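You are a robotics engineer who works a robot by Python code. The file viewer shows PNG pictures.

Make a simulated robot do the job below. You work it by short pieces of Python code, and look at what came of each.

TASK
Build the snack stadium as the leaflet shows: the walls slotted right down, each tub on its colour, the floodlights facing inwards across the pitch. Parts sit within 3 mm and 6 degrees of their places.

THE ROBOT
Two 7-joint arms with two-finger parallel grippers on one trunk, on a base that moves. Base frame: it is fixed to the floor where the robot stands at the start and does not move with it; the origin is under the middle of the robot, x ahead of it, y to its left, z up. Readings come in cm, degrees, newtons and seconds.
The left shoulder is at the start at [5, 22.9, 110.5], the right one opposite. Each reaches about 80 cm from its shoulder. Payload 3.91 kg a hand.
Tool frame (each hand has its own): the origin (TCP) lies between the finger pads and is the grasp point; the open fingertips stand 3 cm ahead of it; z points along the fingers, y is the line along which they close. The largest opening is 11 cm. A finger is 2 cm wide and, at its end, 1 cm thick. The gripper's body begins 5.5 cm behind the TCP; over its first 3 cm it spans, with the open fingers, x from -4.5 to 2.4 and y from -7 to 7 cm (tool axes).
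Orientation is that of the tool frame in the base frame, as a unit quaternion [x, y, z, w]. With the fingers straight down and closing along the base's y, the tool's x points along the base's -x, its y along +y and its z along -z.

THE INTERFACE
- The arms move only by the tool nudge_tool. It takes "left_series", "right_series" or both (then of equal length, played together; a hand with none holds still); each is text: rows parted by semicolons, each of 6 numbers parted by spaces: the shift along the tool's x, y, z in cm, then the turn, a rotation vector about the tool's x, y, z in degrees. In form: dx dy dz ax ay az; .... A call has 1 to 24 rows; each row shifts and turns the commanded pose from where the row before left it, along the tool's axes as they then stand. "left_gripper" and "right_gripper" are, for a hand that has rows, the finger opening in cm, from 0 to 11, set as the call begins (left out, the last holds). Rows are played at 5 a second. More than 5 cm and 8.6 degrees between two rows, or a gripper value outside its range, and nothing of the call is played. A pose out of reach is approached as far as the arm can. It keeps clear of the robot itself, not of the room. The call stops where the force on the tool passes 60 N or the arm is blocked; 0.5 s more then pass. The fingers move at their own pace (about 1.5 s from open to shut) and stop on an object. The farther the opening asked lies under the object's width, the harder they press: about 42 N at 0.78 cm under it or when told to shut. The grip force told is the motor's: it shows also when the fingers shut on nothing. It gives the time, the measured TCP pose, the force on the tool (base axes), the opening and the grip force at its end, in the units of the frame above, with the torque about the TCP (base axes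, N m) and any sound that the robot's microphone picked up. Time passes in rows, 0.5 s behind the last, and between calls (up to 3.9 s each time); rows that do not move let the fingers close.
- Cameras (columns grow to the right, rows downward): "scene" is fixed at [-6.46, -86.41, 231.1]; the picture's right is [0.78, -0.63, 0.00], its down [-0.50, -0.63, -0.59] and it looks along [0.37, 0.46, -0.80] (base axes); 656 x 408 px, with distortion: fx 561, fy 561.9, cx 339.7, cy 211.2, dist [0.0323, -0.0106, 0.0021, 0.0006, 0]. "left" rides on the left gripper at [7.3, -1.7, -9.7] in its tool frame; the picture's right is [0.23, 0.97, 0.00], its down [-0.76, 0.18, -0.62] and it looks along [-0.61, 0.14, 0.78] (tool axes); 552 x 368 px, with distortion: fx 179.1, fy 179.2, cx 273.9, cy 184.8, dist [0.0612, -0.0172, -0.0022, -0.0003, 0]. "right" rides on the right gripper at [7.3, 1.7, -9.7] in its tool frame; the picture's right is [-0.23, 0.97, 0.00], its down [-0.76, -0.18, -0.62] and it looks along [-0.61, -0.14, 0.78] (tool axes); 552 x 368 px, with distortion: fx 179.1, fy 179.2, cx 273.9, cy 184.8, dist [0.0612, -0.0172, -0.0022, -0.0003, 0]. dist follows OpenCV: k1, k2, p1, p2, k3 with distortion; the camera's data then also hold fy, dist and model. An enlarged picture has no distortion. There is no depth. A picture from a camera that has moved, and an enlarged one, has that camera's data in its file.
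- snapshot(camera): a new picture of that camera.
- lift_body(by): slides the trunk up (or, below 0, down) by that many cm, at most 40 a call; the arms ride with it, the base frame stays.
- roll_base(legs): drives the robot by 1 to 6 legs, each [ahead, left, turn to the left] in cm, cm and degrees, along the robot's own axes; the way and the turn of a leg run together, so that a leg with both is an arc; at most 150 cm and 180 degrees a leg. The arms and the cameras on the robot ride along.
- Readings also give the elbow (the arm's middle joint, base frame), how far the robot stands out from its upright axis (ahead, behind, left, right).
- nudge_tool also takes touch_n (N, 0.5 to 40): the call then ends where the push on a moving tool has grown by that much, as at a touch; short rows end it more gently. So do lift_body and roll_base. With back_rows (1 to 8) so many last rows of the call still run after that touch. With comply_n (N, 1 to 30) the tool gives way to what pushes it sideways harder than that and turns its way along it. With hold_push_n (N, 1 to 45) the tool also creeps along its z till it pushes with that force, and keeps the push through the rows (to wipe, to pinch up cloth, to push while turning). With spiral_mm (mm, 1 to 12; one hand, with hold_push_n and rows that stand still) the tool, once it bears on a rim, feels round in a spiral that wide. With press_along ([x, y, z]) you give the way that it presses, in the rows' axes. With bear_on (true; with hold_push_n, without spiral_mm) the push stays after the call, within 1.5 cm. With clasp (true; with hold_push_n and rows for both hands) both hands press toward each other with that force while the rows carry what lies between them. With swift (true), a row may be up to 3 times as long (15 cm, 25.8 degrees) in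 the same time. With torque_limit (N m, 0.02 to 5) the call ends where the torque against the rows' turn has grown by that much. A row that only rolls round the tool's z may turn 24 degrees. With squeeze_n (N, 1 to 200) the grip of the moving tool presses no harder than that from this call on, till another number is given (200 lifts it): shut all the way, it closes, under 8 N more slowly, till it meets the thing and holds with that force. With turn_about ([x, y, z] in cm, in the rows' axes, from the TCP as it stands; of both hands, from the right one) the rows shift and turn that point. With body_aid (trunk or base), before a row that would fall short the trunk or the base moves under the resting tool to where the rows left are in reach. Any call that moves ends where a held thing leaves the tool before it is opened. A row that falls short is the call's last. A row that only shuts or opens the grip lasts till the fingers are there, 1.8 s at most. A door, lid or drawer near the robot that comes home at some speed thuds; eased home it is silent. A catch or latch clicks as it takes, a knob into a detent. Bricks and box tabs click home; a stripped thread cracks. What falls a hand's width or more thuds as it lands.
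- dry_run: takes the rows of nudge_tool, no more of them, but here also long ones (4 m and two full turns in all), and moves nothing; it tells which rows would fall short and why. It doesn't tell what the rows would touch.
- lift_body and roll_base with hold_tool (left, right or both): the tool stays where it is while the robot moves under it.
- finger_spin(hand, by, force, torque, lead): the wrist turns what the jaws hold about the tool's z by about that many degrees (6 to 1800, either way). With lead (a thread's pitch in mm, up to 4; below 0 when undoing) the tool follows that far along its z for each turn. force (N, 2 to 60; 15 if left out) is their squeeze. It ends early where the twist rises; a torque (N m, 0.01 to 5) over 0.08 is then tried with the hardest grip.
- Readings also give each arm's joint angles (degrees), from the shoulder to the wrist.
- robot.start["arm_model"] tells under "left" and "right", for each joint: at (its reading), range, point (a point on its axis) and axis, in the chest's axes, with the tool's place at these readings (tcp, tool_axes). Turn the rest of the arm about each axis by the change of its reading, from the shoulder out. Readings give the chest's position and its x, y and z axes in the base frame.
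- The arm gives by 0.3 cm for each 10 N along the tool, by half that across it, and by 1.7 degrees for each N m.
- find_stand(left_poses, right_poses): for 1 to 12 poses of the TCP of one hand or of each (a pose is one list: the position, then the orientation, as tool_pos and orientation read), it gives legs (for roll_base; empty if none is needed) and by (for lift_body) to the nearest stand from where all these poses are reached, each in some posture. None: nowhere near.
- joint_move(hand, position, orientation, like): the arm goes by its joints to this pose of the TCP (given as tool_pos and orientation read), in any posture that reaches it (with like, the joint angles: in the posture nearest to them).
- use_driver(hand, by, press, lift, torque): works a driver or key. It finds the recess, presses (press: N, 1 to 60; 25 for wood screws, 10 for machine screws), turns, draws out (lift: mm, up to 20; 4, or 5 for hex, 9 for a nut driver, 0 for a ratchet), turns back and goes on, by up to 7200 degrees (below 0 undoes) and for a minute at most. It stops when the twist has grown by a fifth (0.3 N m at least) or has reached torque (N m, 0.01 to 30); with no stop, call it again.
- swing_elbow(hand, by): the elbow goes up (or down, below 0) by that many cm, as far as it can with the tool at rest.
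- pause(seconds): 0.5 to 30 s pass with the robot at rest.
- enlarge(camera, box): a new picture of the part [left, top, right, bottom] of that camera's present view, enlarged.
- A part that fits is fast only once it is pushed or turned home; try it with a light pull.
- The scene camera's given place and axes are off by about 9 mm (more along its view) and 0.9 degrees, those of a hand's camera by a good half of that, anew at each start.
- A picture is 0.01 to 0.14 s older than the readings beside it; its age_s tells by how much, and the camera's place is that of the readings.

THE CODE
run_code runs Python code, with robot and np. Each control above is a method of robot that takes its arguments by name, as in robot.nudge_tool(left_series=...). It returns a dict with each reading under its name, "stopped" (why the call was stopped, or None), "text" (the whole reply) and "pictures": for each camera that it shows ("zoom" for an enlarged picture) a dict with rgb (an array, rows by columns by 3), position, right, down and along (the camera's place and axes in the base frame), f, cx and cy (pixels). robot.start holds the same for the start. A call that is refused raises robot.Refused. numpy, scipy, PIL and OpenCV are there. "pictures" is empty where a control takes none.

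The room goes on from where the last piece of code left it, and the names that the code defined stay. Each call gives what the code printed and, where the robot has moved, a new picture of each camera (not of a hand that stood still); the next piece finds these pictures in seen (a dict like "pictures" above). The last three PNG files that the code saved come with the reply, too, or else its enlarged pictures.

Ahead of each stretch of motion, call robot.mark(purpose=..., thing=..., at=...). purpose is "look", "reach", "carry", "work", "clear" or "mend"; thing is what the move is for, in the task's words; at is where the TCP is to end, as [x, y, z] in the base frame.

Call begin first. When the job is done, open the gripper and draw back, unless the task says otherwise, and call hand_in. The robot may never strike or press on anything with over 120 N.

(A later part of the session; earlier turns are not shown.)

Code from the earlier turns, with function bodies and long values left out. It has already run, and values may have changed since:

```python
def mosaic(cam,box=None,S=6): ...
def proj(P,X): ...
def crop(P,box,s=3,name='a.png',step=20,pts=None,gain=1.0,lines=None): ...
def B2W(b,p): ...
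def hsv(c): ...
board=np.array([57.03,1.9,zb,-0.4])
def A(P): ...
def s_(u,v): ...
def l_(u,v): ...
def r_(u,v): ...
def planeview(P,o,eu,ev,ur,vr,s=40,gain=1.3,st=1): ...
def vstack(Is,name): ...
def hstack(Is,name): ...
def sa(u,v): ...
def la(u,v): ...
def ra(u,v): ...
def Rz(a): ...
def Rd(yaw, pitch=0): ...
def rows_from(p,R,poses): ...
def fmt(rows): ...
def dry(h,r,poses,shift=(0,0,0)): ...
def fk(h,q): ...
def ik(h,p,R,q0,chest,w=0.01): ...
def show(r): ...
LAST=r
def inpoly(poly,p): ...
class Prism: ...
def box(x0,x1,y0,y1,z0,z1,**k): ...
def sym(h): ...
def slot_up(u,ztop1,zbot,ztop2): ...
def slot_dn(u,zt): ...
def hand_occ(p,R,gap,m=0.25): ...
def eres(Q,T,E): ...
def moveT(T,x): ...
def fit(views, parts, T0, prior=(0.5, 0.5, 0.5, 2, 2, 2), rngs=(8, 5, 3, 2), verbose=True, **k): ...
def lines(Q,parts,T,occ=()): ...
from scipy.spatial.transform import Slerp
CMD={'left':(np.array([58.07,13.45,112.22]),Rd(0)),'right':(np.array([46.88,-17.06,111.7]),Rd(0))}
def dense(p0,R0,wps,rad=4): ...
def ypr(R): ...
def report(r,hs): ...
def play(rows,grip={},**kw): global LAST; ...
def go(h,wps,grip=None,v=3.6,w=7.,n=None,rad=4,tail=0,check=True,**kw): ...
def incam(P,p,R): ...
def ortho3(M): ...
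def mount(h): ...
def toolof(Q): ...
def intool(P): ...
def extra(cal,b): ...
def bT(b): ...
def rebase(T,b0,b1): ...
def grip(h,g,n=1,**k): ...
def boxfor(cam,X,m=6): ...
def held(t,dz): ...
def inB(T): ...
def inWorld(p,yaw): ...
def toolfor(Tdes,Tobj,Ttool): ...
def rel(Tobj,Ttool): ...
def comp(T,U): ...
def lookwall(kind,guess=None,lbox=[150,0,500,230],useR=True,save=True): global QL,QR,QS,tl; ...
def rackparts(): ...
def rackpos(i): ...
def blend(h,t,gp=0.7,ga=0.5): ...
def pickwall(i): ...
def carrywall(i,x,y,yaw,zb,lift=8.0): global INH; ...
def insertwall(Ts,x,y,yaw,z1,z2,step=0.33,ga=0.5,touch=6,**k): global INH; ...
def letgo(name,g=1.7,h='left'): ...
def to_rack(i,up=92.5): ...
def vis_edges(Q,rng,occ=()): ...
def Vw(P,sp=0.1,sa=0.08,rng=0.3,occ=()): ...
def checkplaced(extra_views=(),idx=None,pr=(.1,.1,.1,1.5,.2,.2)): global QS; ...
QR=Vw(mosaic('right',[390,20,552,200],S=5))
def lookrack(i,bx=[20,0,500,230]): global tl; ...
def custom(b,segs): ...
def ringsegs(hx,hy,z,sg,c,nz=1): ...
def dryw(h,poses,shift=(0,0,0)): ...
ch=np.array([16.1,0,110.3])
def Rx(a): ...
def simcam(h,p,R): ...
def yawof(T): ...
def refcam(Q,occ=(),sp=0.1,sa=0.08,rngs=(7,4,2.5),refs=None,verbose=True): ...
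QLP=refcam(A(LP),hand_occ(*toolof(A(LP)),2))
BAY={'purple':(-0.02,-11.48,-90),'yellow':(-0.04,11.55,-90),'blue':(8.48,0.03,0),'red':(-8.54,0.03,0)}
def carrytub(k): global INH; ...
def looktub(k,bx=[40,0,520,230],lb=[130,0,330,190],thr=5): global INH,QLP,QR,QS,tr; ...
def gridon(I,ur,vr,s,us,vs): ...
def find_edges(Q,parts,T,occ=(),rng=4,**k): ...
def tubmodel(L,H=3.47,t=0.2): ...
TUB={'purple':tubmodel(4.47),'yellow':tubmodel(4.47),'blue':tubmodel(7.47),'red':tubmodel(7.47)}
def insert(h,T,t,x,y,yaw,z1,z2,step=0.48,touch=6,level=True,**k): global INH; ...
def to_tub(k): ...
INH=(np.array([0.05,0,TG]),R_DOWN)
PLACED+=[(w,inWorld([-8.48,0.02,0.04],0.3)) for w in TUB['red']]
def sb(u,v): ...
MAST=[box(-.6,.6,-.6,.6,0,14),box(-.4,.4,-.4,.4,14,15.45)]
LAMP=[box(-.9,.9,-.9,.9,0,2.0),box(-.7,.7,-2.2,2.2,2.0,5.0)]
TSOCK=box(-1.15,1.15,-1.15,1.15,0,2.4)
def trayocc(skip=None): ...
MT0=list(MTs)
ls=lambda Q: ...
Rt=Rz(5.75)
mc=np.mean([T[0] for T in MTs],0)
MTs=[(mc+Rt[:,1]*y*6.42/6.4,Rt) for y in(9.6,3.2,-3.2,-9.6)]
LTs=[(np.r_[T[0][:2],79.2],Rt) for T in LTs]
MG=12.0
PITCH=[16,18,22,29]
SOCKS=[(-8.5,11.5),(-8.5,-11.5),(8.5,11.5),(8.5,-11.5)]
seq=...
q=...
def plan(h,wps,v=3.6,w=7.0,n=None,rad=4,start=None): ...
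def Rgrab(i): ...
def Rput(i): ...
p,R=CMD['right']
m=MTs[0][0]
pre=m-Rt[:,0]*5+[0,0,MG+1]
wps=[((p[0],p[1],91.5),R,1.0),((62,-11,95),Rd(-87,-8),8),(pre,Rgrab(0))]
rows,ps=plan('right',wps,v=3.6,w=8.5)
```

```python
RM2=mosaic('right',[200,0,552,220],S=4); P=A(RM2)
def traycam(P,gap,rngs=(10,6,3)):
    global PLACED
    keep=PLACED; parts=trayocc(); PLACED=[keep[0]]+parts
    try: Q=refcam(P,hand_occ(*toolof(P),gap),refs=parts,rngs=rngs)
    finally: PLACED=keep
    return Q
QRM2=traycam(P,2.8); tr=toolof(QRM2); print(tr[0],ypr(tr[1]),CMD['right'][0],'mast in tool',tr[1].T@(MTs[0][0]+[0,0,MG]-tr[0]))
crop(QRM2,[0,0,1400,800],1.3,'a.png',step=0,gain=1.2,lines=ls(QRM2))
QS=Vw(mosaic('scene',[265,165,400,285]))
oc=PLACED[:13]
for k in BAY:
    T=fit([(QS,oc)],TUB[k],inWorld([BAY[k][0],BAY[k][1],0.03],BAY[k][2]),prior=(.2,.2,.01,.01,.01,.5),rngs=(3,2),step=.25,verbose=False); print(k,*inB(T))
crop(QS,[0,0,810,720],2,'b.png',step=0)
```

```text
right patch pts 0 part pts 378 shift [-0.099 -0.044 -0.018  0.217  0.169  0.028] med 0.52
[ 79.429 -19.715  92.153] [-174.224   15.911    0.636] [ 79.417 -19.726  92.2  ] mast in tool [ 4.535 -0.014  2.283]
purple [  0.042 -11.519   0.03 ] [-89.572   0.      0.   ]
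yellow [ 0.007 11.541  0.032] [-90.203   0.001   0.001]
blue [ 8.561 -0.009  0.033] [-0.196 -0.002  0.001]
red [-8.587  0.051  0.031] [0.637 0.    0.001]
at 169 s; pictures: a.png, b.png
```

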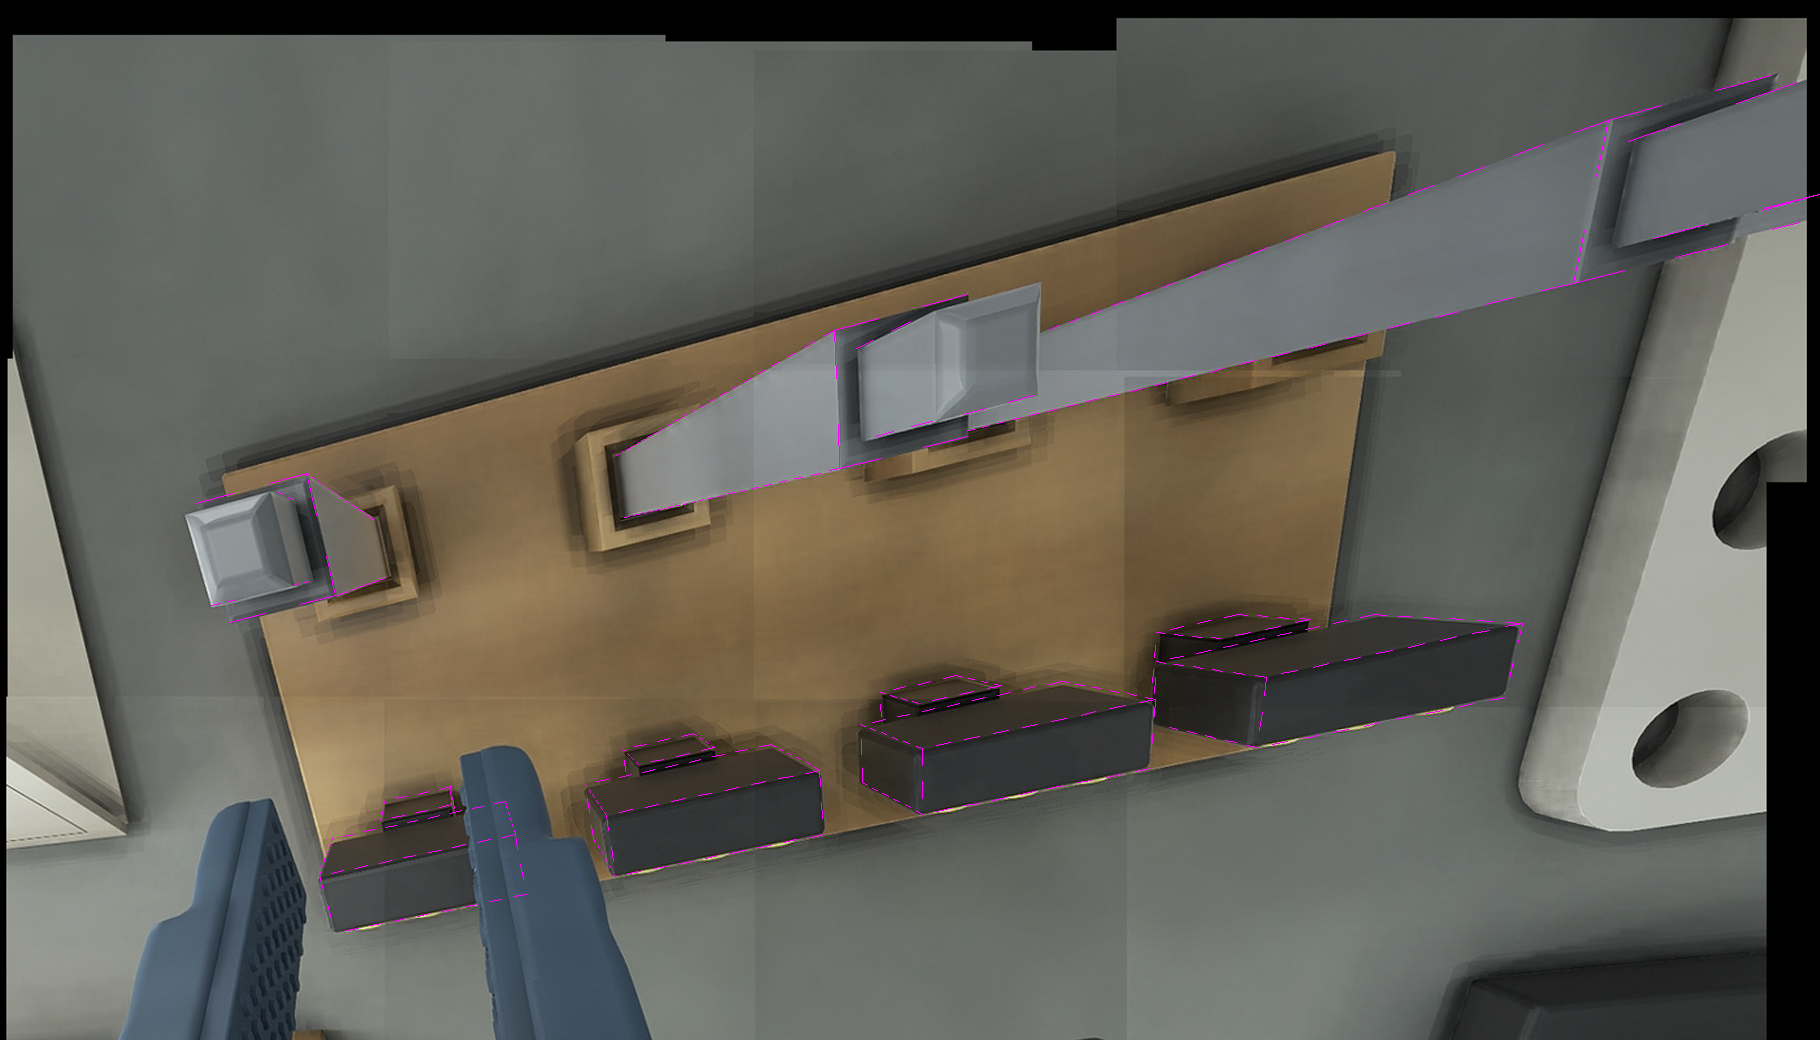

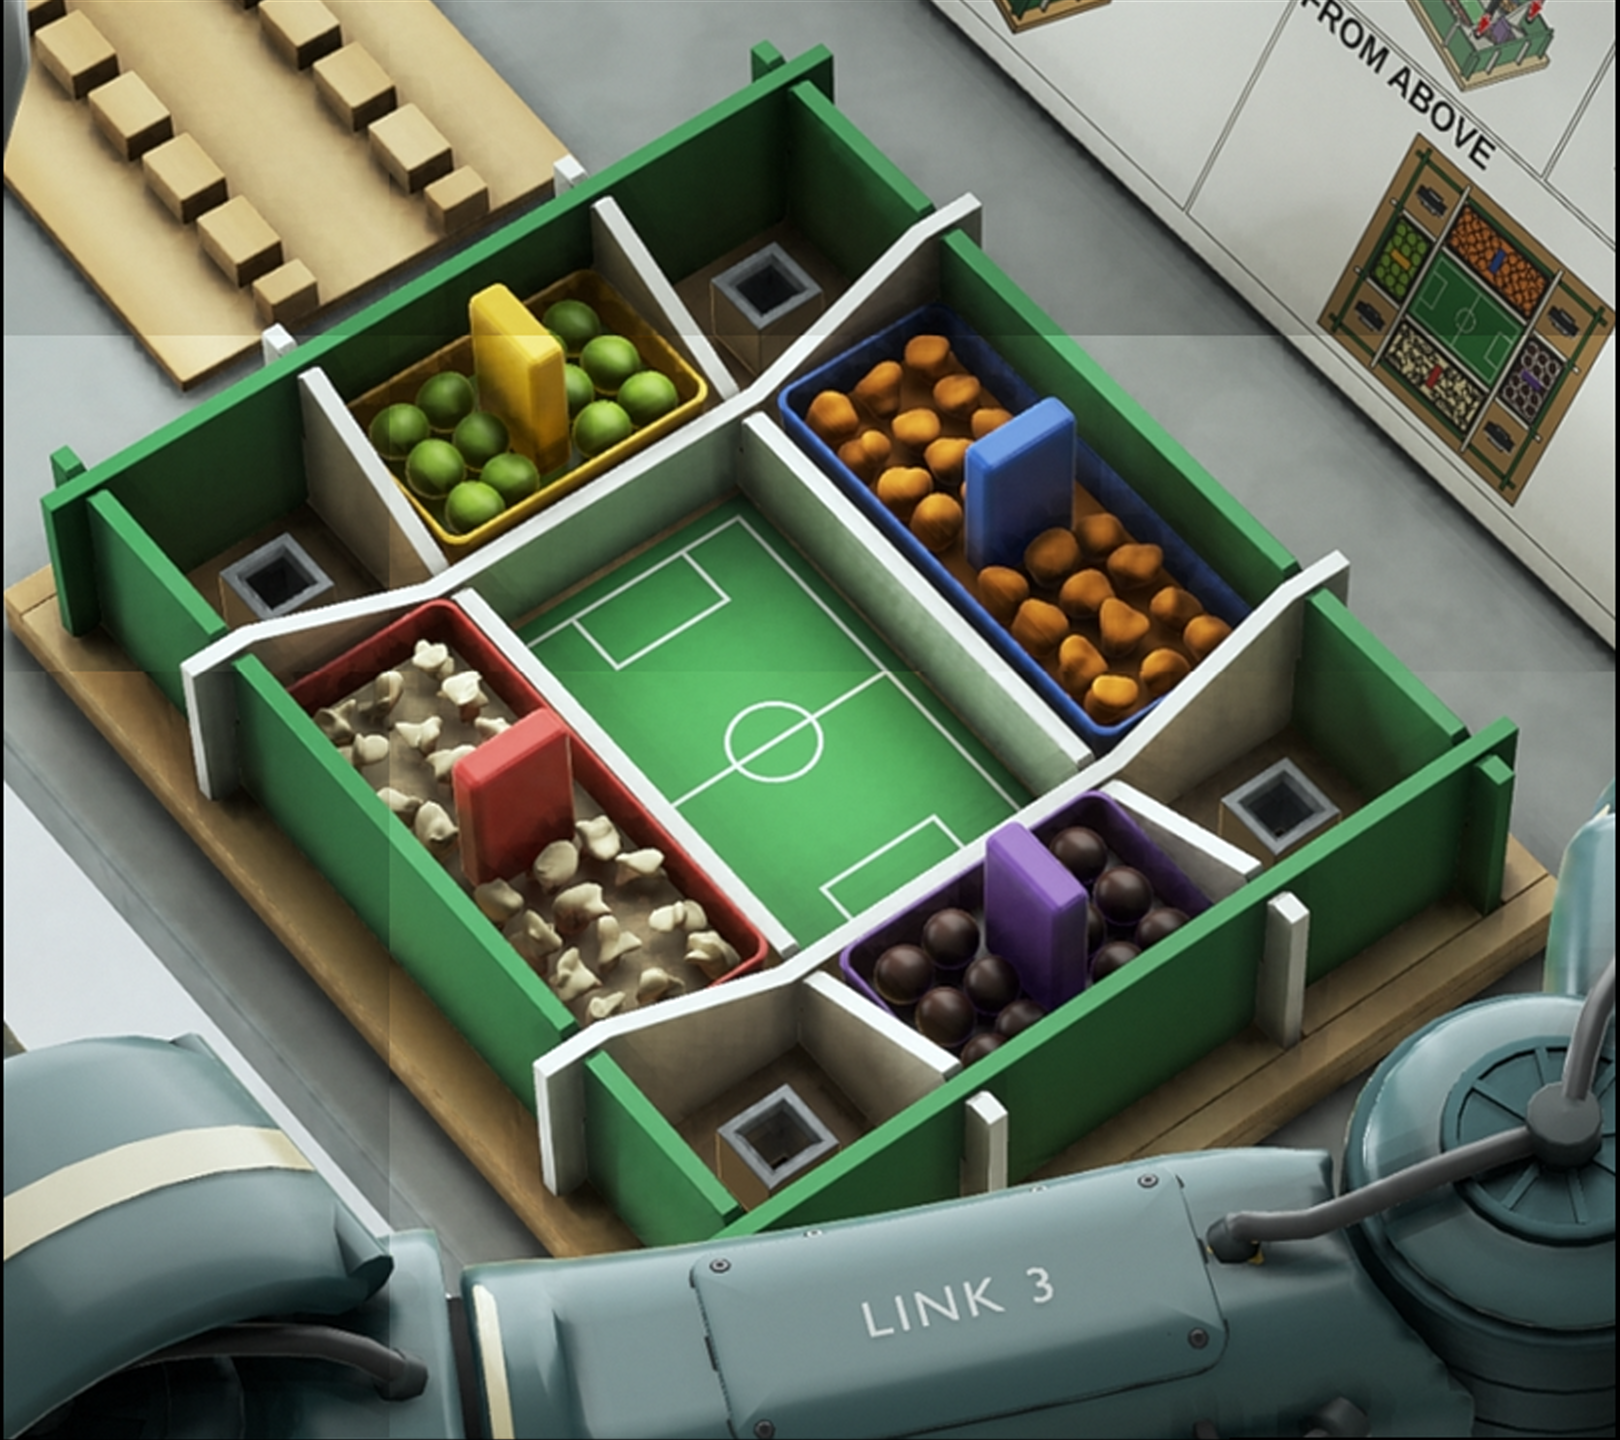

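```python
blend('right',tr,0.6,0.5)
def carrymast(i,hz=3.1):
    global INH
    p,R=CMD['right']; s=B2W(board,[*SOCKS[i],0])
    INH=rel(MTs[i],CMD['right'])
    robot.mark(purpose='carry',thing='floodlight mast',at=(s+[0,0,MG]).tolist())
    return go('right',[(p+[0,0,10.3],R,3.5),(s+[0,0,MG+9.6],Rput(i),2.2),(s+[0,0,MG+hz],Rput(i))],v=3.3)
def lookmast(i,lb=[90,0,330,190],sb_=[265,140,400,285]):
    global QR,QS,tr,QLP
    P=A(mosaic('right',[20,0,540,230],S=3)); t=toolof(P); g=comp(t,INH)
    QR=refcam(P,hand_occ(*t,1.2,.15)+[(box(-.8,.8,-.8,.8,-.1,15.7),g)]); tr=toolof(QR)
    print('tool by sight',tr[0],ypr(tr[1]),'cmd',CMD['right'][0],ypr(CMD['right'][1]))
    oc=hand_occ(*tr,1.2,.15); g=comp(tr,INH); oc2=oc+[(box(4,10,-2,4.5,-14,-7),tr),(box(-5,5,-5,5,-30,-12),tr)]
    P=A(mosaic('left',lb,S=5)); QLP=refcam(P,hand_occ(*toolof(P),2)+oc2+[(box(-.8,.8,-.8,.8,-.1,15.7),g)])
    QS=Vw(mosaic('scene',sb_))
    # fit about the grip point
    off=np.array([0,0,MG]); parts=[Prism(w.poly-[0,MG],w.y0,w.y1,cross=True) for w in MAST]; parts[1].seg=[s for s in parts[1].seg if abs(s[0][2]-s[1][2])>.5]
    T=fit([(QR,oc+PLACED),(QLP,oc2+PLACED),(QS,oc2+PLACED)],parts,(g[0]+g[1]@off,g[1]),prior=(.2,.05,.15,.3,1,.2),rngs=(9,6,4,2.5),step=.25,thr=3)
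    T=(T[0]-T[1]@off,T[1])
    print('in board',*inB(T),'off',inB(T)[0][:2]-SOCKS[i]); print('vs guess',T[0]-g[0])
    Is=[]
    for Q,o in((QR,oc),(QLP,oc2),(QS,oc2)):
        uv=proj(Q,np.array([T[0]-[0,0,2],T[0]+[0,0,15.6]])); c=uv.mean(0); hw=max(130,np.abs(uv-c).max()+30)
        Is.append(crop(Q,[c[0]-hw,c[1]-hw,c[0]+hw,c[1]+hw],320/hw,None,step=0,gain=1.3,lines=lines(Q,MAST,T,o+PLACED)))
    hstack(Is,'a.png'); return T
r=go('right',[(MTs[0][0]+[0,0,MG],Rgrab(0))],v=2)
r=grip('right',0,squeeze_n=200)
assert 0.8<r['right_finger_gap']<1.3
r=carrymast(0)
Tm=lookmast(0)
```

```text
right pos [ 84.39 -19.32  91.2 ] ypr [-174.464   16.007   -0.148] | minus cmd [-0.001 -0.095  0.   ] [ 0.142  0.007 -0.173] | F [0.4, -0.8, 0.4] M [0.03, 0.0, -0.01] gap 2.84 grip 0.2 q [87.9, 18.2, -88.1, 43.2, -97.6, 74.3, 20.3]
stopped: None | time_s: 170.4 | right joints allow a turn about the tool's z of: [150.0, -190.0] | chest [16.11, 0.03, 110.92]
right pos [ 84.39 -19.29  91.21] ypr [-174.464   16.007   -0.148] | minus cmd [-0.001 -0.065  0.01 ] [ 0.142  0.007 -0.173] | F [0.4, 0.2, -0.1] M [-0.03, 0.01, 0.0] gap 1.11 grip 42.1 q [87.9, 18.2, -88.2, 43.2, -97.6, 74.2, 20.3]
stopped: None | time_s: 171.2 | right joints allow a turn about the tool's z of: [150.0, -190.0] | chest [16.11, 0.04, 110.92]
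right pos [48.87 13.1  94.9 ] ypr [179.478  15.869  -0.42 ] | minus cmd [ 0.016 -0.015  0.1  ] [0.405 0.127 0.042] | F [1.0, -0.1, -0.5] M [0.01, -0.01, 0.0] gap 1.1 grip 41.2 q [100.1, -9.0, -92.6, 99.4, -95.9, 89.0, 109.0]
stopped: None | time_s: 176.0 | right joints allow a turn about the tool's z of: [60.0, -280.0] | chest [16.16, 0.0, 110.69]
   right patch pts 0 part pts 579 shift [ 0.363 -0.01  -0.089 -0.045 -0.298 -0.076] med 0.41
tool by sight [48.883 12.919 95.1  ] [179.262  15.736  -0.872] cmd [48.854 13.115 94.8  ] [179.552  16.      0.   ]
   left patch pts 0 part pts 855 shift [ 0.027  0.157 -0.066  0.096 -0.003 -0.002] med 0.17
 fit p [48.953 12.929 95.138] ypr [-0.42   0.353  0.893] sd [0.007 0.004 0.017 0.04  0.044 0.173] n [74, 97, 71] med [0.09, 0.27, 0.41]
in board [-8.473 11.502  3.44 ] [0.029 0.353 0.893] off [0.027 0.002]
vs guess [0.051 0.021 0.038]
at 176 s; pictures: scene, right, a.png
```

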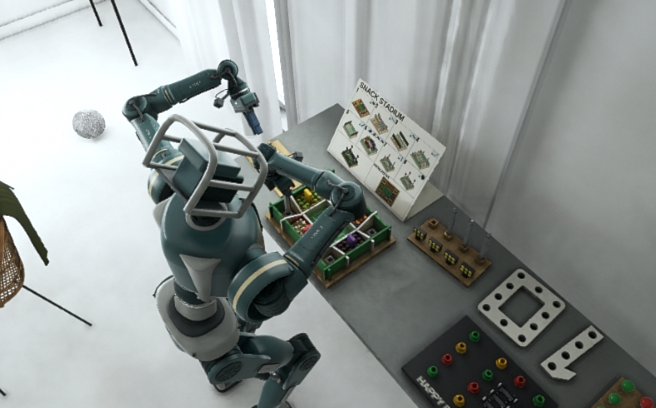

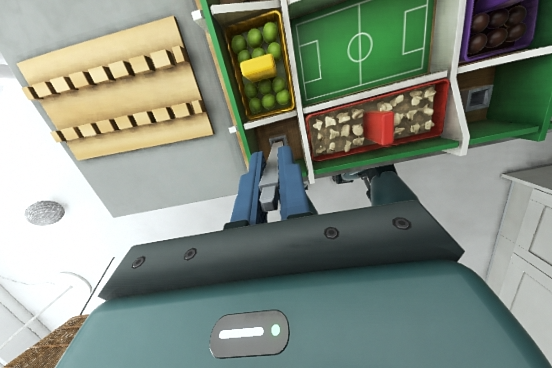

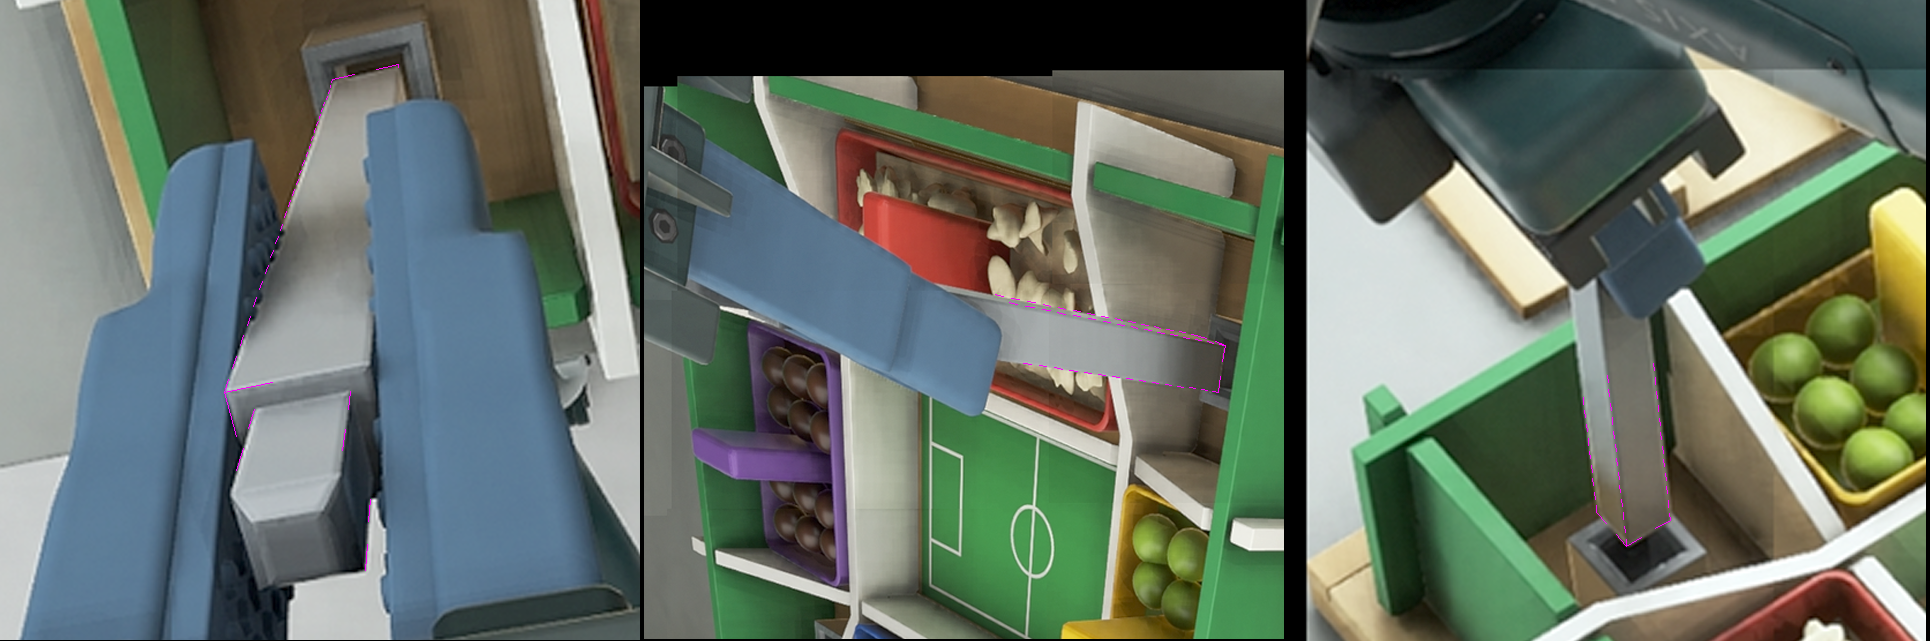

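```python
r=insert('right',Tm,tr,*SOCKS[0],0,3.0,-0.22,step=0.42,touch=6)
Tm=lookmast(0)
```

```text
right pos [48.91 13.24 91.56] ypr [179.713  16.213   0.422] | minus cmd [0.095 0.167 0.118] [-0.502 -0.268  0.103] | F [-0.6, 0.7, 0.6] M [0.02, 0.0, 0.0] gap 1.1 grip 41.4 q [97.4, -10.3, -96.7, 98.8, -99.1, 86.8, 110.2]
stopped: stopped in row 9 (right hand): the force on the tool changed by as much as was asked; the commanded pose now lies on the row's line, as far along as the tool got | time_s: 178.6 | right joints allow a turn about the tool's z of: [60.0, -280.0] | stopped in row 9 (right hand): the force on the tool changed by as much as was asked; the commanded pose now lies on the row's line, as far along as the tool got | chest [16.15, 0.0, 110.68]
   right patch pts 0 part pts 488 shift [ 0.158  0.026 -0.221 -0.047 -0.28  -0.07 ] med 0.41
tool by sight [48.829 13.113 91.696] [179.597  16.059   0.182] cmd [48.91 13.24 91.56] [179.713  16.213   0.422]
   left patch pts 0 part pts 784 shift [ 0.033  0.134 -0.067  0.085 -0.008 -0.015] med 0.17
 fit p [48.886 13.129 91.689] ypr [-0.348 -0.14  -0.183] sd [0.012 0.007 0.044 0.06  0.098 0.167] n [62, 56, 40] med [0.09, 0.15, 0.64]
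in board [-8.438 11.477 -0.011] [ 0.101 -0.14  -0.183] off [ 0.062 -0.023]
vs guess [ 0.024 -0.007 -0.045]
at 179 s; pictures: scene, right, a.png
```

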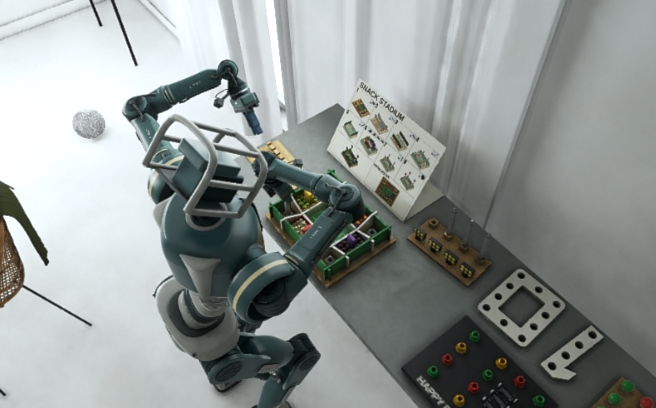

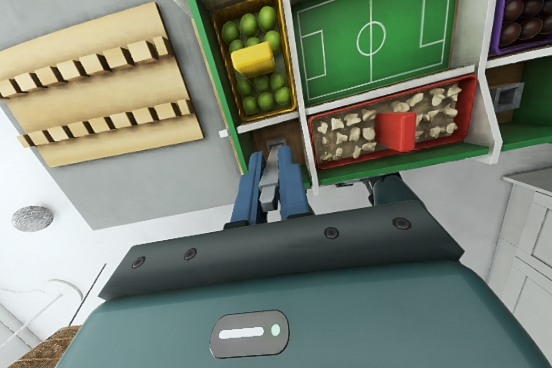

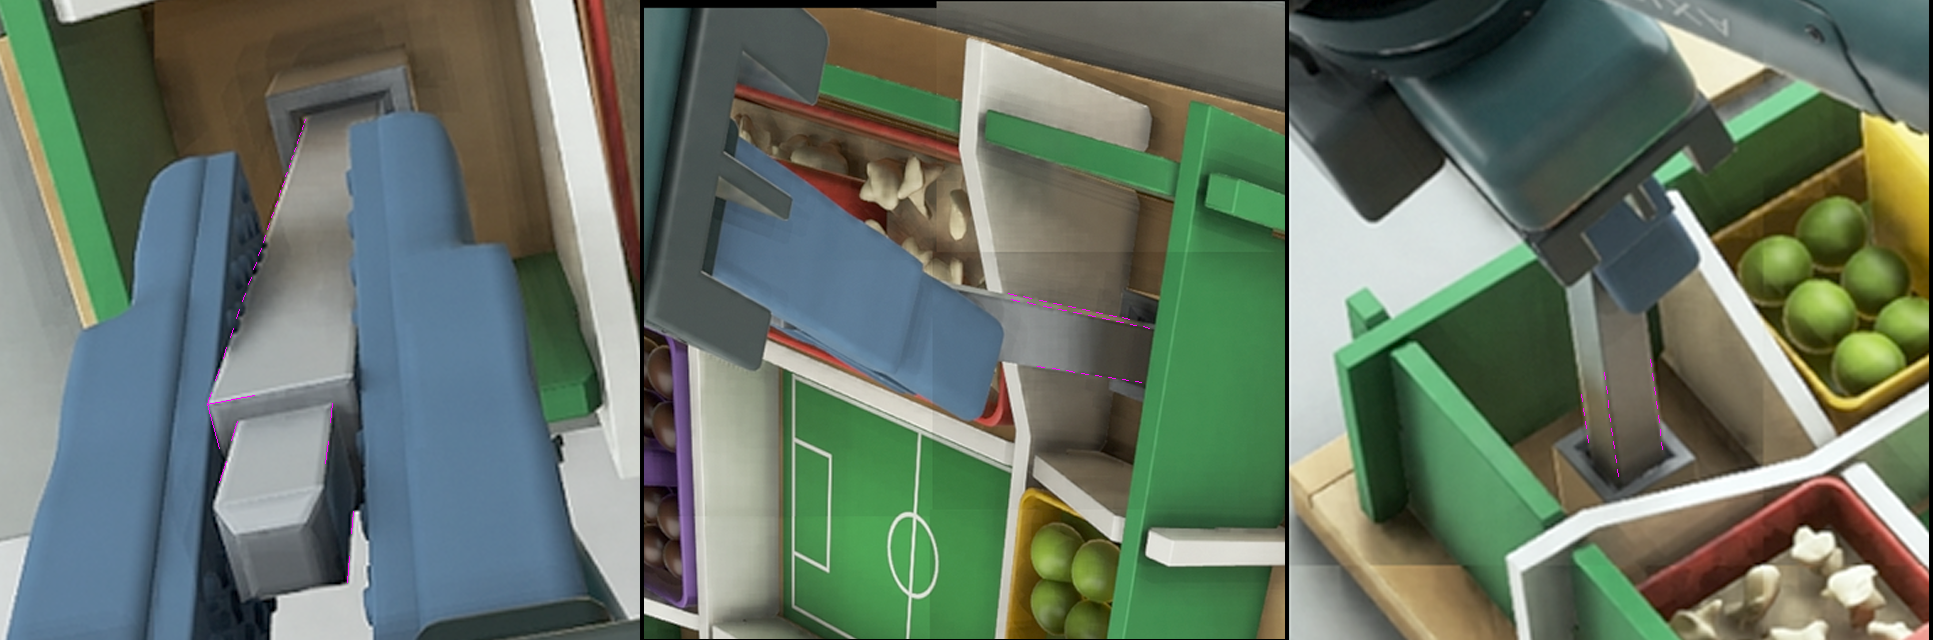

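```python
import inspect
CMD['right']=(tr[0]-[0,0,.03],tr[1])
letgo('floodlight mast',2.8,'right')
MP=[Tm]; PLACED+= [(w,Tm) for w in MAST]
def reachmast(i,up=8.3):
    p,R=CMD['right']; g=MTs[i][0]+[0,0,MG]; pre=MTs[i][0]-Rt[:,0]*4+[0,0,MG+1]
    robot.mark(purpose='reach',thing='floodlight mast',at=g.tolist())
    return p,R,g,pre
p,R,g,pre=reachmast(1)
r=go('right',[(p+[0,0,9.5],R,3.0),(pre+[-5,4,5],Rgrab(1),5),(pre,Rgrab(1))],v=3.6)
```

```text
right pos [48.92 13.23 91.55] ypr [179.713  16.213   0.422] | minus cmd [ 0.091  0.117 -0.116] [-0.232 -0.153  0.049] | F [-0.6, 0.7, 0.3] M [0.01, 0.05, 0.03] gap 2.8 grip 0.2 q [97.4, -10.3, -96.7, 98.8, -99.1, 86.8, 110.2]
stopped: None | time_s: 179.2 | right joints allow a turn about the tool's z of: [60.0, -280.0] | chest [16.16, 0.0, 110.69]
right pos [ 81.1  -26.04  92.43] ypr [-174.611   18.308    0.288] | minus cmd [ 0.045 -0.026  0.23 ] [-0.242 -0.333 -0.451] | F [1.5, 1.2, -1.0] M [-0.01, 0.01, 0.01] gap 2.8 grip 0.1 q [89.8, 34.5, -90.1, 62.4, -97.5, 73.0, 23.7]
stopped: None | time_s: 183.6 | right joints allow a turn about the tool's z of: [150.0, -190.0] | chest [16.15, 0.0, 110.69]
at 184 s; pictures: scene, right
```

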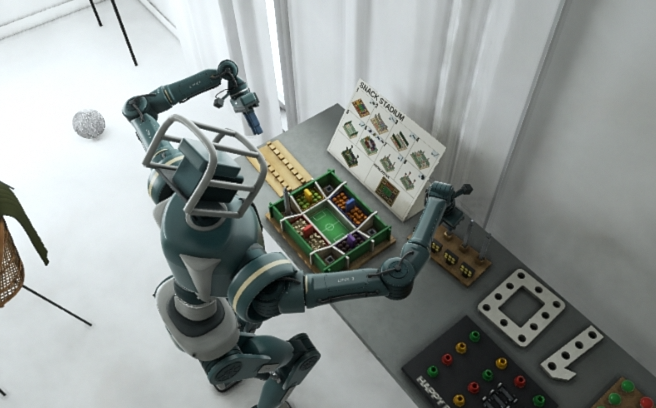

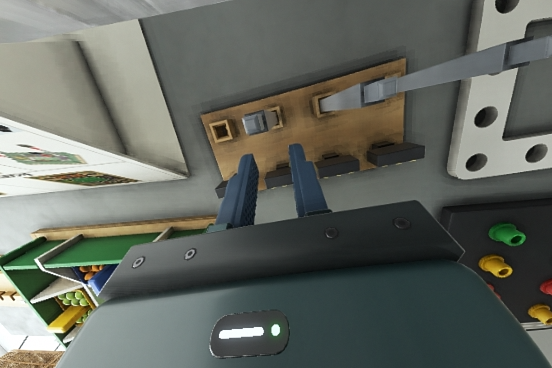

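```python
GONE_M={0}; GONE_L=set()
def trayocc(skip=None): return [(w,T) for i,T in enumerate(MTs) if i not in GONE_M for w in MAST if T is not skip]+[(w,T) for i,T in enumerate(LTs) if i not in GONE_L for w in LAMP if T is not skip]+[(TSOCK,T) for T in MT0]
def looktray(gap,bx=[120,20,552,230]):
    global QT,tt
    P=A(mosaic('right',bx,S=3)); QT=traycam(P,gap); tt=toolof(QT)
    print('tool by sight',tt[0],ypr(tt[1]),'cmd',CMD['right'][0],ypr(CMD['right'][1]))
    oc=hand_occ(*tt,gap); L=[]
    for w,T in trayocc(): L+=lines(QT,w,T,oc+[o for o in trayocc() if o[0] is not w or o[1] is not T])
    crop(QT,[0,0,QT['rgb'].shape[1],QT['rgb'].shape[0]],1,'a.png',step=0,gain=1.3,lines=L)
looktray(2.8)
```

```text
right patch pts 0 part pts 330 shift [-0.026  0.031 -0.09   0.165  0.152  0.006] med 0.32
tool by sight [ 81.07  -26.039  92.394] [-174.455   18.254    0.372] cmd [ 81.055 -26.014  92.2  ] [-174.25   18.      0.  ]
at 184 s; pictures: a.png
```

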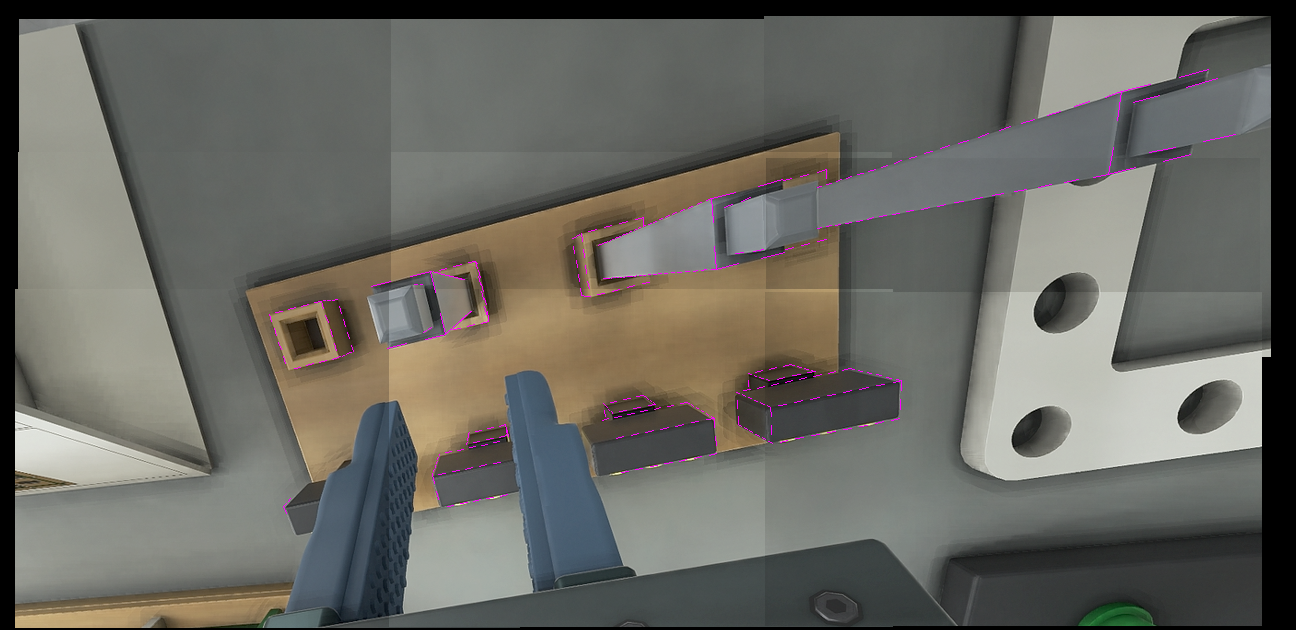

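```python
blend('right',tt)
r=go('right',[(MTs[1][0]+[0,0,MG],Rgrab(1))],v=2.2)
r=grip('right',0)
```

```text
right pos [ 85.   -25.68  91.37] ypr [-174.058   17.975    0.127] | minus cmd [-0.035 -0.067  0.17 ] [-0.123  0.013  0.153] | F [-0.2, -0.5, -0.9] M [-0.02, 0.0, -0.02] gap 2.8 grip 0.0 q [88.3, 24.4, -88.9, 43.2, -95.5, 71.7, 13.6]
stopped: None | time_s: 184.5 | right joints allow a turn about the tool's z of: [160.0, -180.0] | chest [16.16, 0.0, 110.69]
right pos [ 85.   -25.68  91.36] ypr [-174.058   17.975    0.127] | minus cmd [-0.035 -0.067  0.16 ] [-0.123  0.013  0.153] | F [0.4, 0.0, 0.6] M [0.03, 0.0, 0.0] gap 1.1 grip 42.3 q [88.3, 24.4, -88.9, 43.2, -95.5, 71.6, 13.6]
stopped: None | time_s: 185.2 | right joints allow a turn about the tool's z of: [160.0, -180.0] | chest [16.16, 0.0, 110.69]
at 185 s; pictures: scene, right
```

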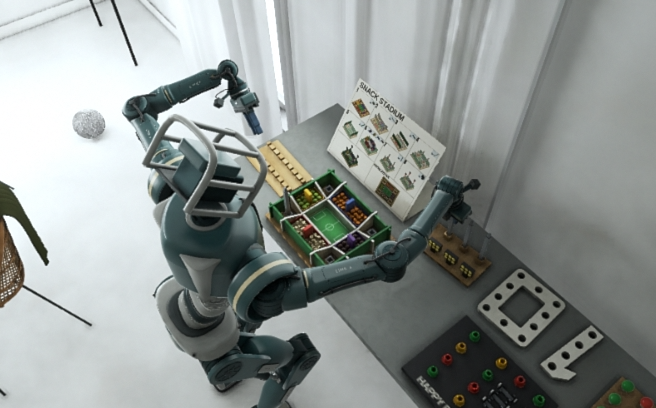

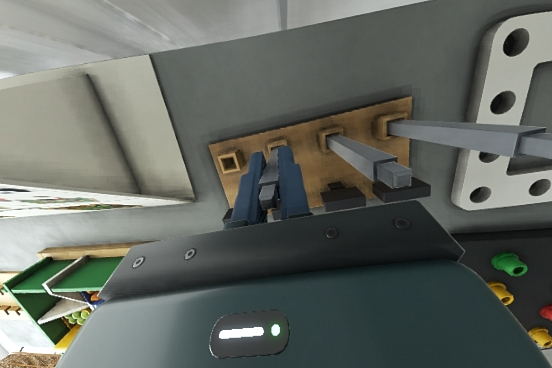

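```python
r=carrymast(1); GONE_M.add(1)
Tm=lookmast(1,lb=[120,0,400,190],sb_=[280,170,420,300])
```

```text
right pos [48.6  -9.8  94.79] ypr [179.681  17.946   0.182] | minus cmd [-0.074  0.085 -0.01 ] [-0.172  0.055  0.073] | F [0.1, 0.7, -1.0] M [0.03, 0.0, -0.02] gap 1.1 grip 41.9 q [100.2, 35.8, -93.8, 138.4, -100.3, 89.5, 103.2]
stopped: None | time_s: 189.3 | right joints allow a turn about the tool's z of: [70.0, -270.0] | chest [16.16, -0.01, 110.65]
   right patch pts 0 part pts 947 shift [ 0.001  0.022 -0.12   0.079  0.014  0.01 ] med 0.27
tool by sight [48.494 -9.915 94.989] [179.741  17.953   0.288] cmd [48.674 -9.885 94.8  ] [179.552  18.      0.   ]
   left patch pts 0 part pts 1109 shift [ 0.041  0.12  -0.08   0.044 -0.032  0.022] med 0.21
 fit p [48.565 -9.894 94.942] ypr [-0.193 -0.066 -0.259] sd [0.007 0.005 0.023 0.044 0.057 0.268] n [52, 103, 36] med [0.09, 0.26, 0.68]
in board [ -8.595 -11.564   3.242] [ 0.255 -0.066 -0.259] off [-0.095 -0.064]
vs guess [ 0.095  0.024 -0.048]
at 189 s; pictures: scene, right, a.png
```

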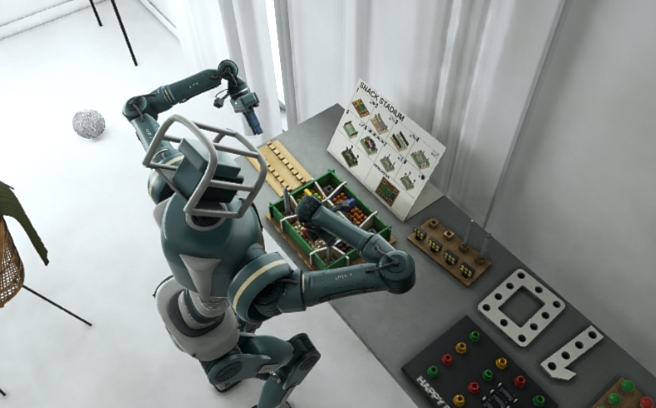

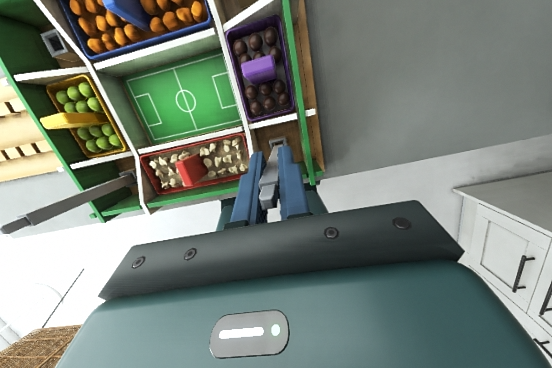

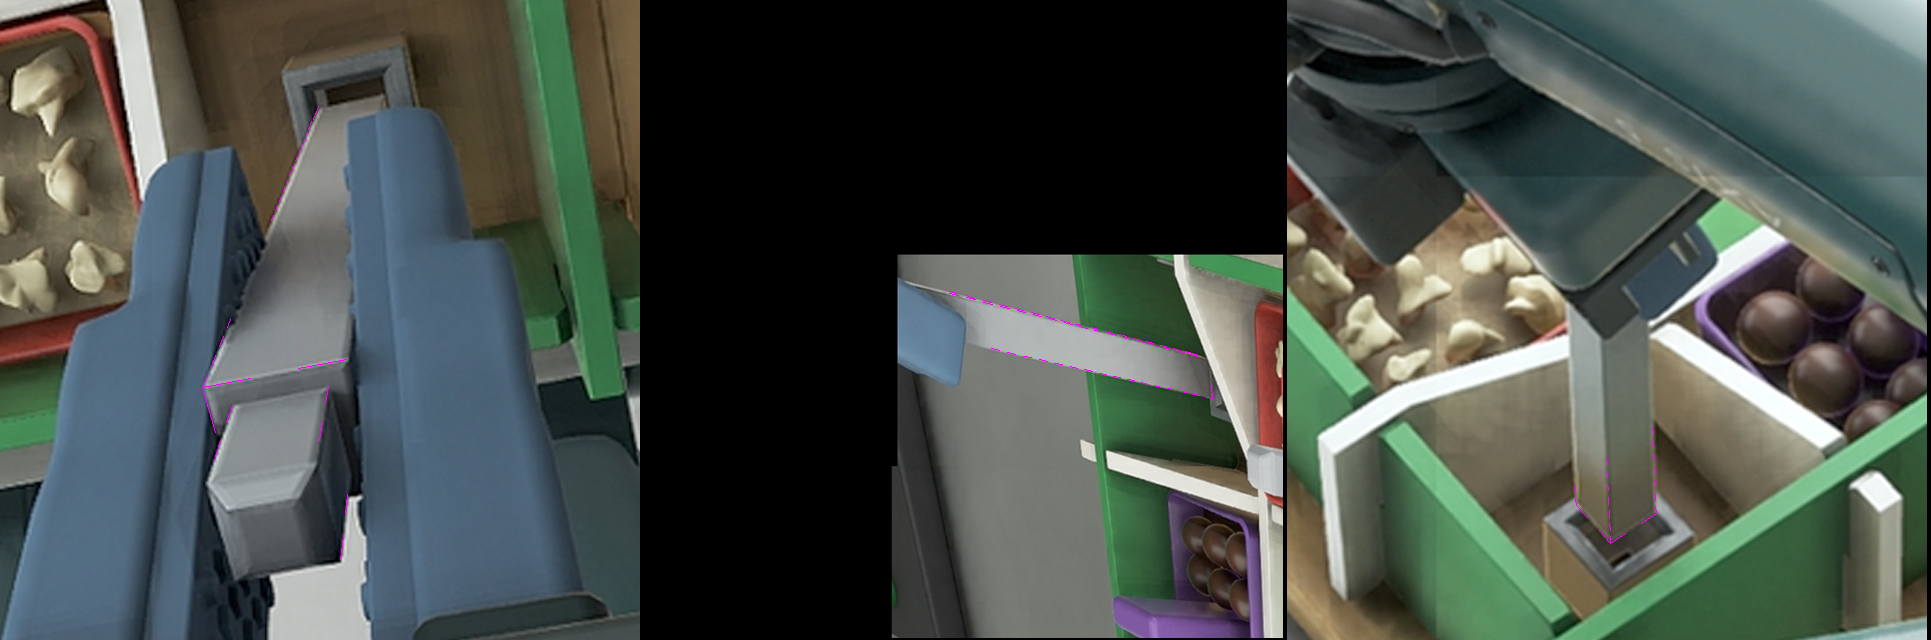

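```python
r=insert('right',Tm,tr,*SOCKS[1],0,3.0,-0.22,step=0.42,touch=6)
Tm=lookmast(1,lb=[120,0,400,190],sb_=[280,170,420,300])
```

```text
right pos [48.87 -9.92 91.72] ypr [179.781  17.832   0.082] | minus cmd [ 0.277 -0.046  0.192] [0.088 0.1   0.209] | F [-0.9, -0.2, 5.2] M [0.05, 0.11, -0.05] gap 1.1 grip 42.1 q [95.9, 35.7, -97.8, 138.2, -107.4, 87.7, 103.8]
stopped: None | time_s: 191.5 | right joints allow a turn about the tool's z of: [70.0, -280.0] | chest [16.11, 0.01, 110.66]
   right patch pts 0 part pts 590 shift [ 0.201 -0.15   0.092 -0.091 -0.493 -0.093] med 0.65
tool by sight [48.52  -9.935 91.482] [179.524  17.743  -0.407] cmd [48.593 -9.874 91.528] [179.601  17.933   0.174]
   left patch pts 0 part pts 1102 shift [ 0.044  0.129 -0.074  0.059 -0.026  0.017] med 0.2
 fit p [48.655 -9.96  91.527] ypr [-0.197 -0.819 -0.309] sd [0.015 0.009 0.062 0.088 0.143 0.191] n [61, 41, 4] med [0.11, 0.5, 1.17]
in board [ -8.346 -11.64   -0.172] [ 0.252 -0.819 -0.309] off [ 0.154 -0.14 ]
vs guess [ 0.265 -0.197  0.093]
at 191 s; pictures: scene, right, a.png
```

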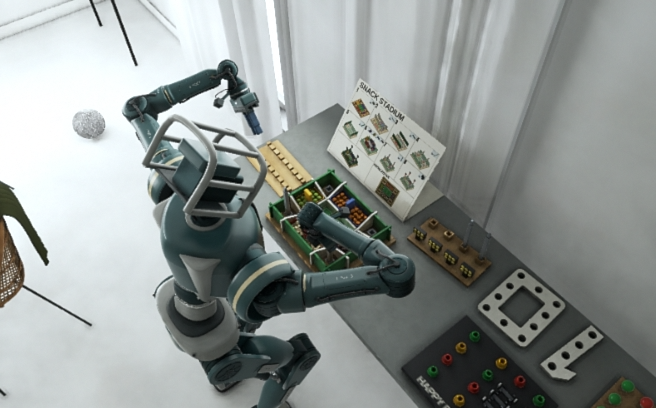

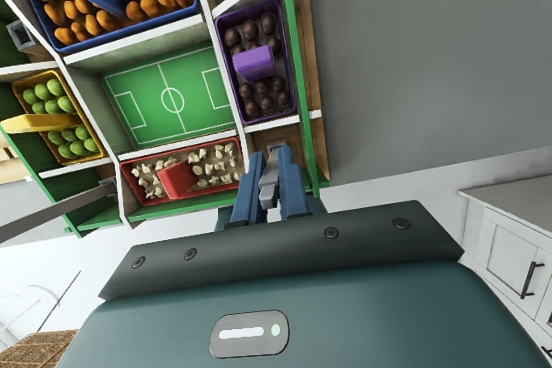

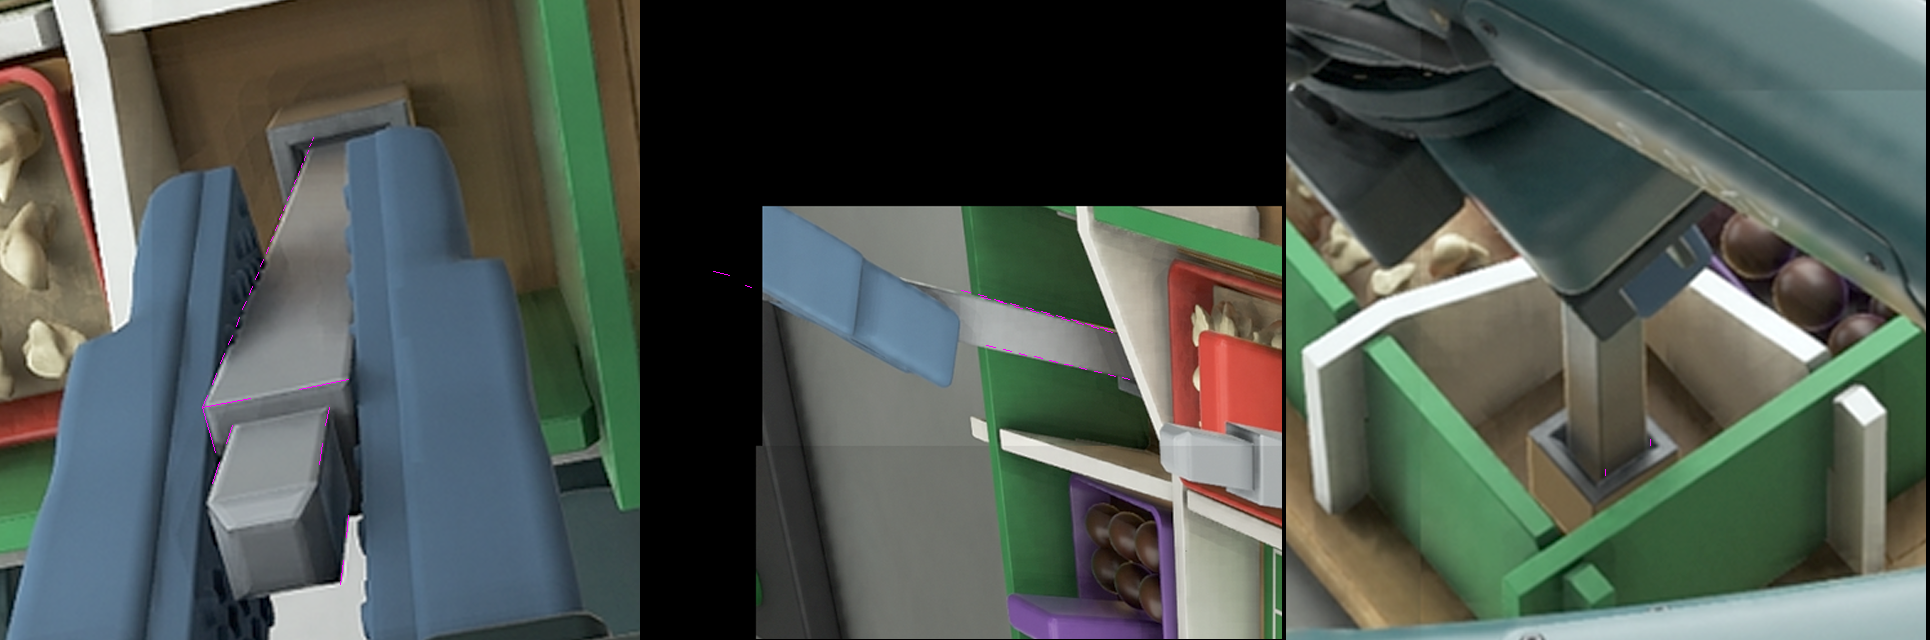

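```python
def rightcam(gap,held=(),bx=[20,0,540,230],S=3):
    P=A(mosaic('right',bx,S=S))
    # start from the commanded pose too, keep the better fit
    t=toolof(P); oc=hand_occ(*t,gap,.15)+[(b,comp(t,T)) for b,T in held]
    Q=refcam(P,oc,sp=.2,sa=.15,rngs=(14,9,5,3,2.5)); return Q
def lookmast(i,lb=[90,0,330,190],sb_=[265,140,400,285]):
    global QR,QS,tr,QLP
    QR=rightcam(1.2,[(box(-.8,.8,-.8,.8,-.1,15.7),INH)]); tr=toolof(QR)
    print('tool by sight',tr[0],ypr(tr[1]),'cmd',CMD['right'][0],ypr(CMD['right'][1]))
    oc=hand_occ(*tr,1.2,.15); g=comp(tr,INH); oc2=oc+[(box(4,10,-2,4.5,-14,-7),tr),(box(-5,5,-5,5,-30,-12),tr)]
    P=A(mosaic('left',lb,S=5)); QLP=refcam(P,hand_occ(*toolof(P),2)+oc2+[(box(-.8,.8,-.8,.8,-.1,15.7),g)])
    QS=Vw(mosaic('scene',sb_))
    off=np.array([0,0,MG]); parts=[Prism(w.poly-[0,MG],w.y0,w.y1,cross=True) for w in MAST]; parts[1].seg=[s for s in parts[1].seg if abs(s[0][2]-s[1][2])>.5]
    T=fit([(QR,oc+PLACED),(QLP,oc2+PLACED),(QS,oc2+PLACED)],parts,(g[0]+g[1]@off,g[1]),prior=(.2,.05,.15,.3,1,.2),rngs=(9,6,4,2.5),step=.25,thr=3)
    T=(T[0]-T[1]@off,T[1])
    print('in board',*inB(T),'off',inB(T)[0][:2]-SOCKS[i]); print('vs guess',T[0]-g[0])
    Is=[]
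    for Q,o in ((QR,oc),(QLP,oc2),(QS,oc2)):
        uv=proj(Q,np.array([T[0]-[0,0,2],T[0]+[0,0,15.6]])); c=uv.mean(0); hw=max(130,np.abs(uv-c).max()+30)
        Is.append(crop(Q,[c[0]-hw,c[1]-hw,c[0]+hw,c[1]+hw],260/hw,None,step=0,gain=1.3,lines=lines(Q,MAST,T,o+PLACED)))
    hstack(Is,'a.png'); return T
Tm=lookmast(1,lb=[80,0,400,190],sb_=[280,170,420,300])
```

```text
right patch pts 0 part pts 742 shift [ 0.137 -0.202 -0.072 -0.037 -0.308  0.021] med 0.39
tool by sight [48.64  -9.949 91.613] [179.553  17.745  -0.176] cmd [48.593 -9.874 91.528] [179.601  17.933   0.174]
   left patch pts 0 part pts 1110 shift [ 0.036  0.136 -0.077  0.067 -0.015  0.017] med 0.2
 fit p [48.764 -9.963 91.73 ] ypr [-0.119  0.123  0.13 ] sd [0.007 0.006 0.03  0.069 0.066 0.281] n [63, 69, 5] med [0.13, 0.36, 0.92]
in board [ -8.435 -11.551   0.03 ] [0.329 0.123 0.13 ] off [ 0.065 -0.051]
vs guess [ 0.056 -0.047  0.165]
at 191 s; pictures: a.png
```

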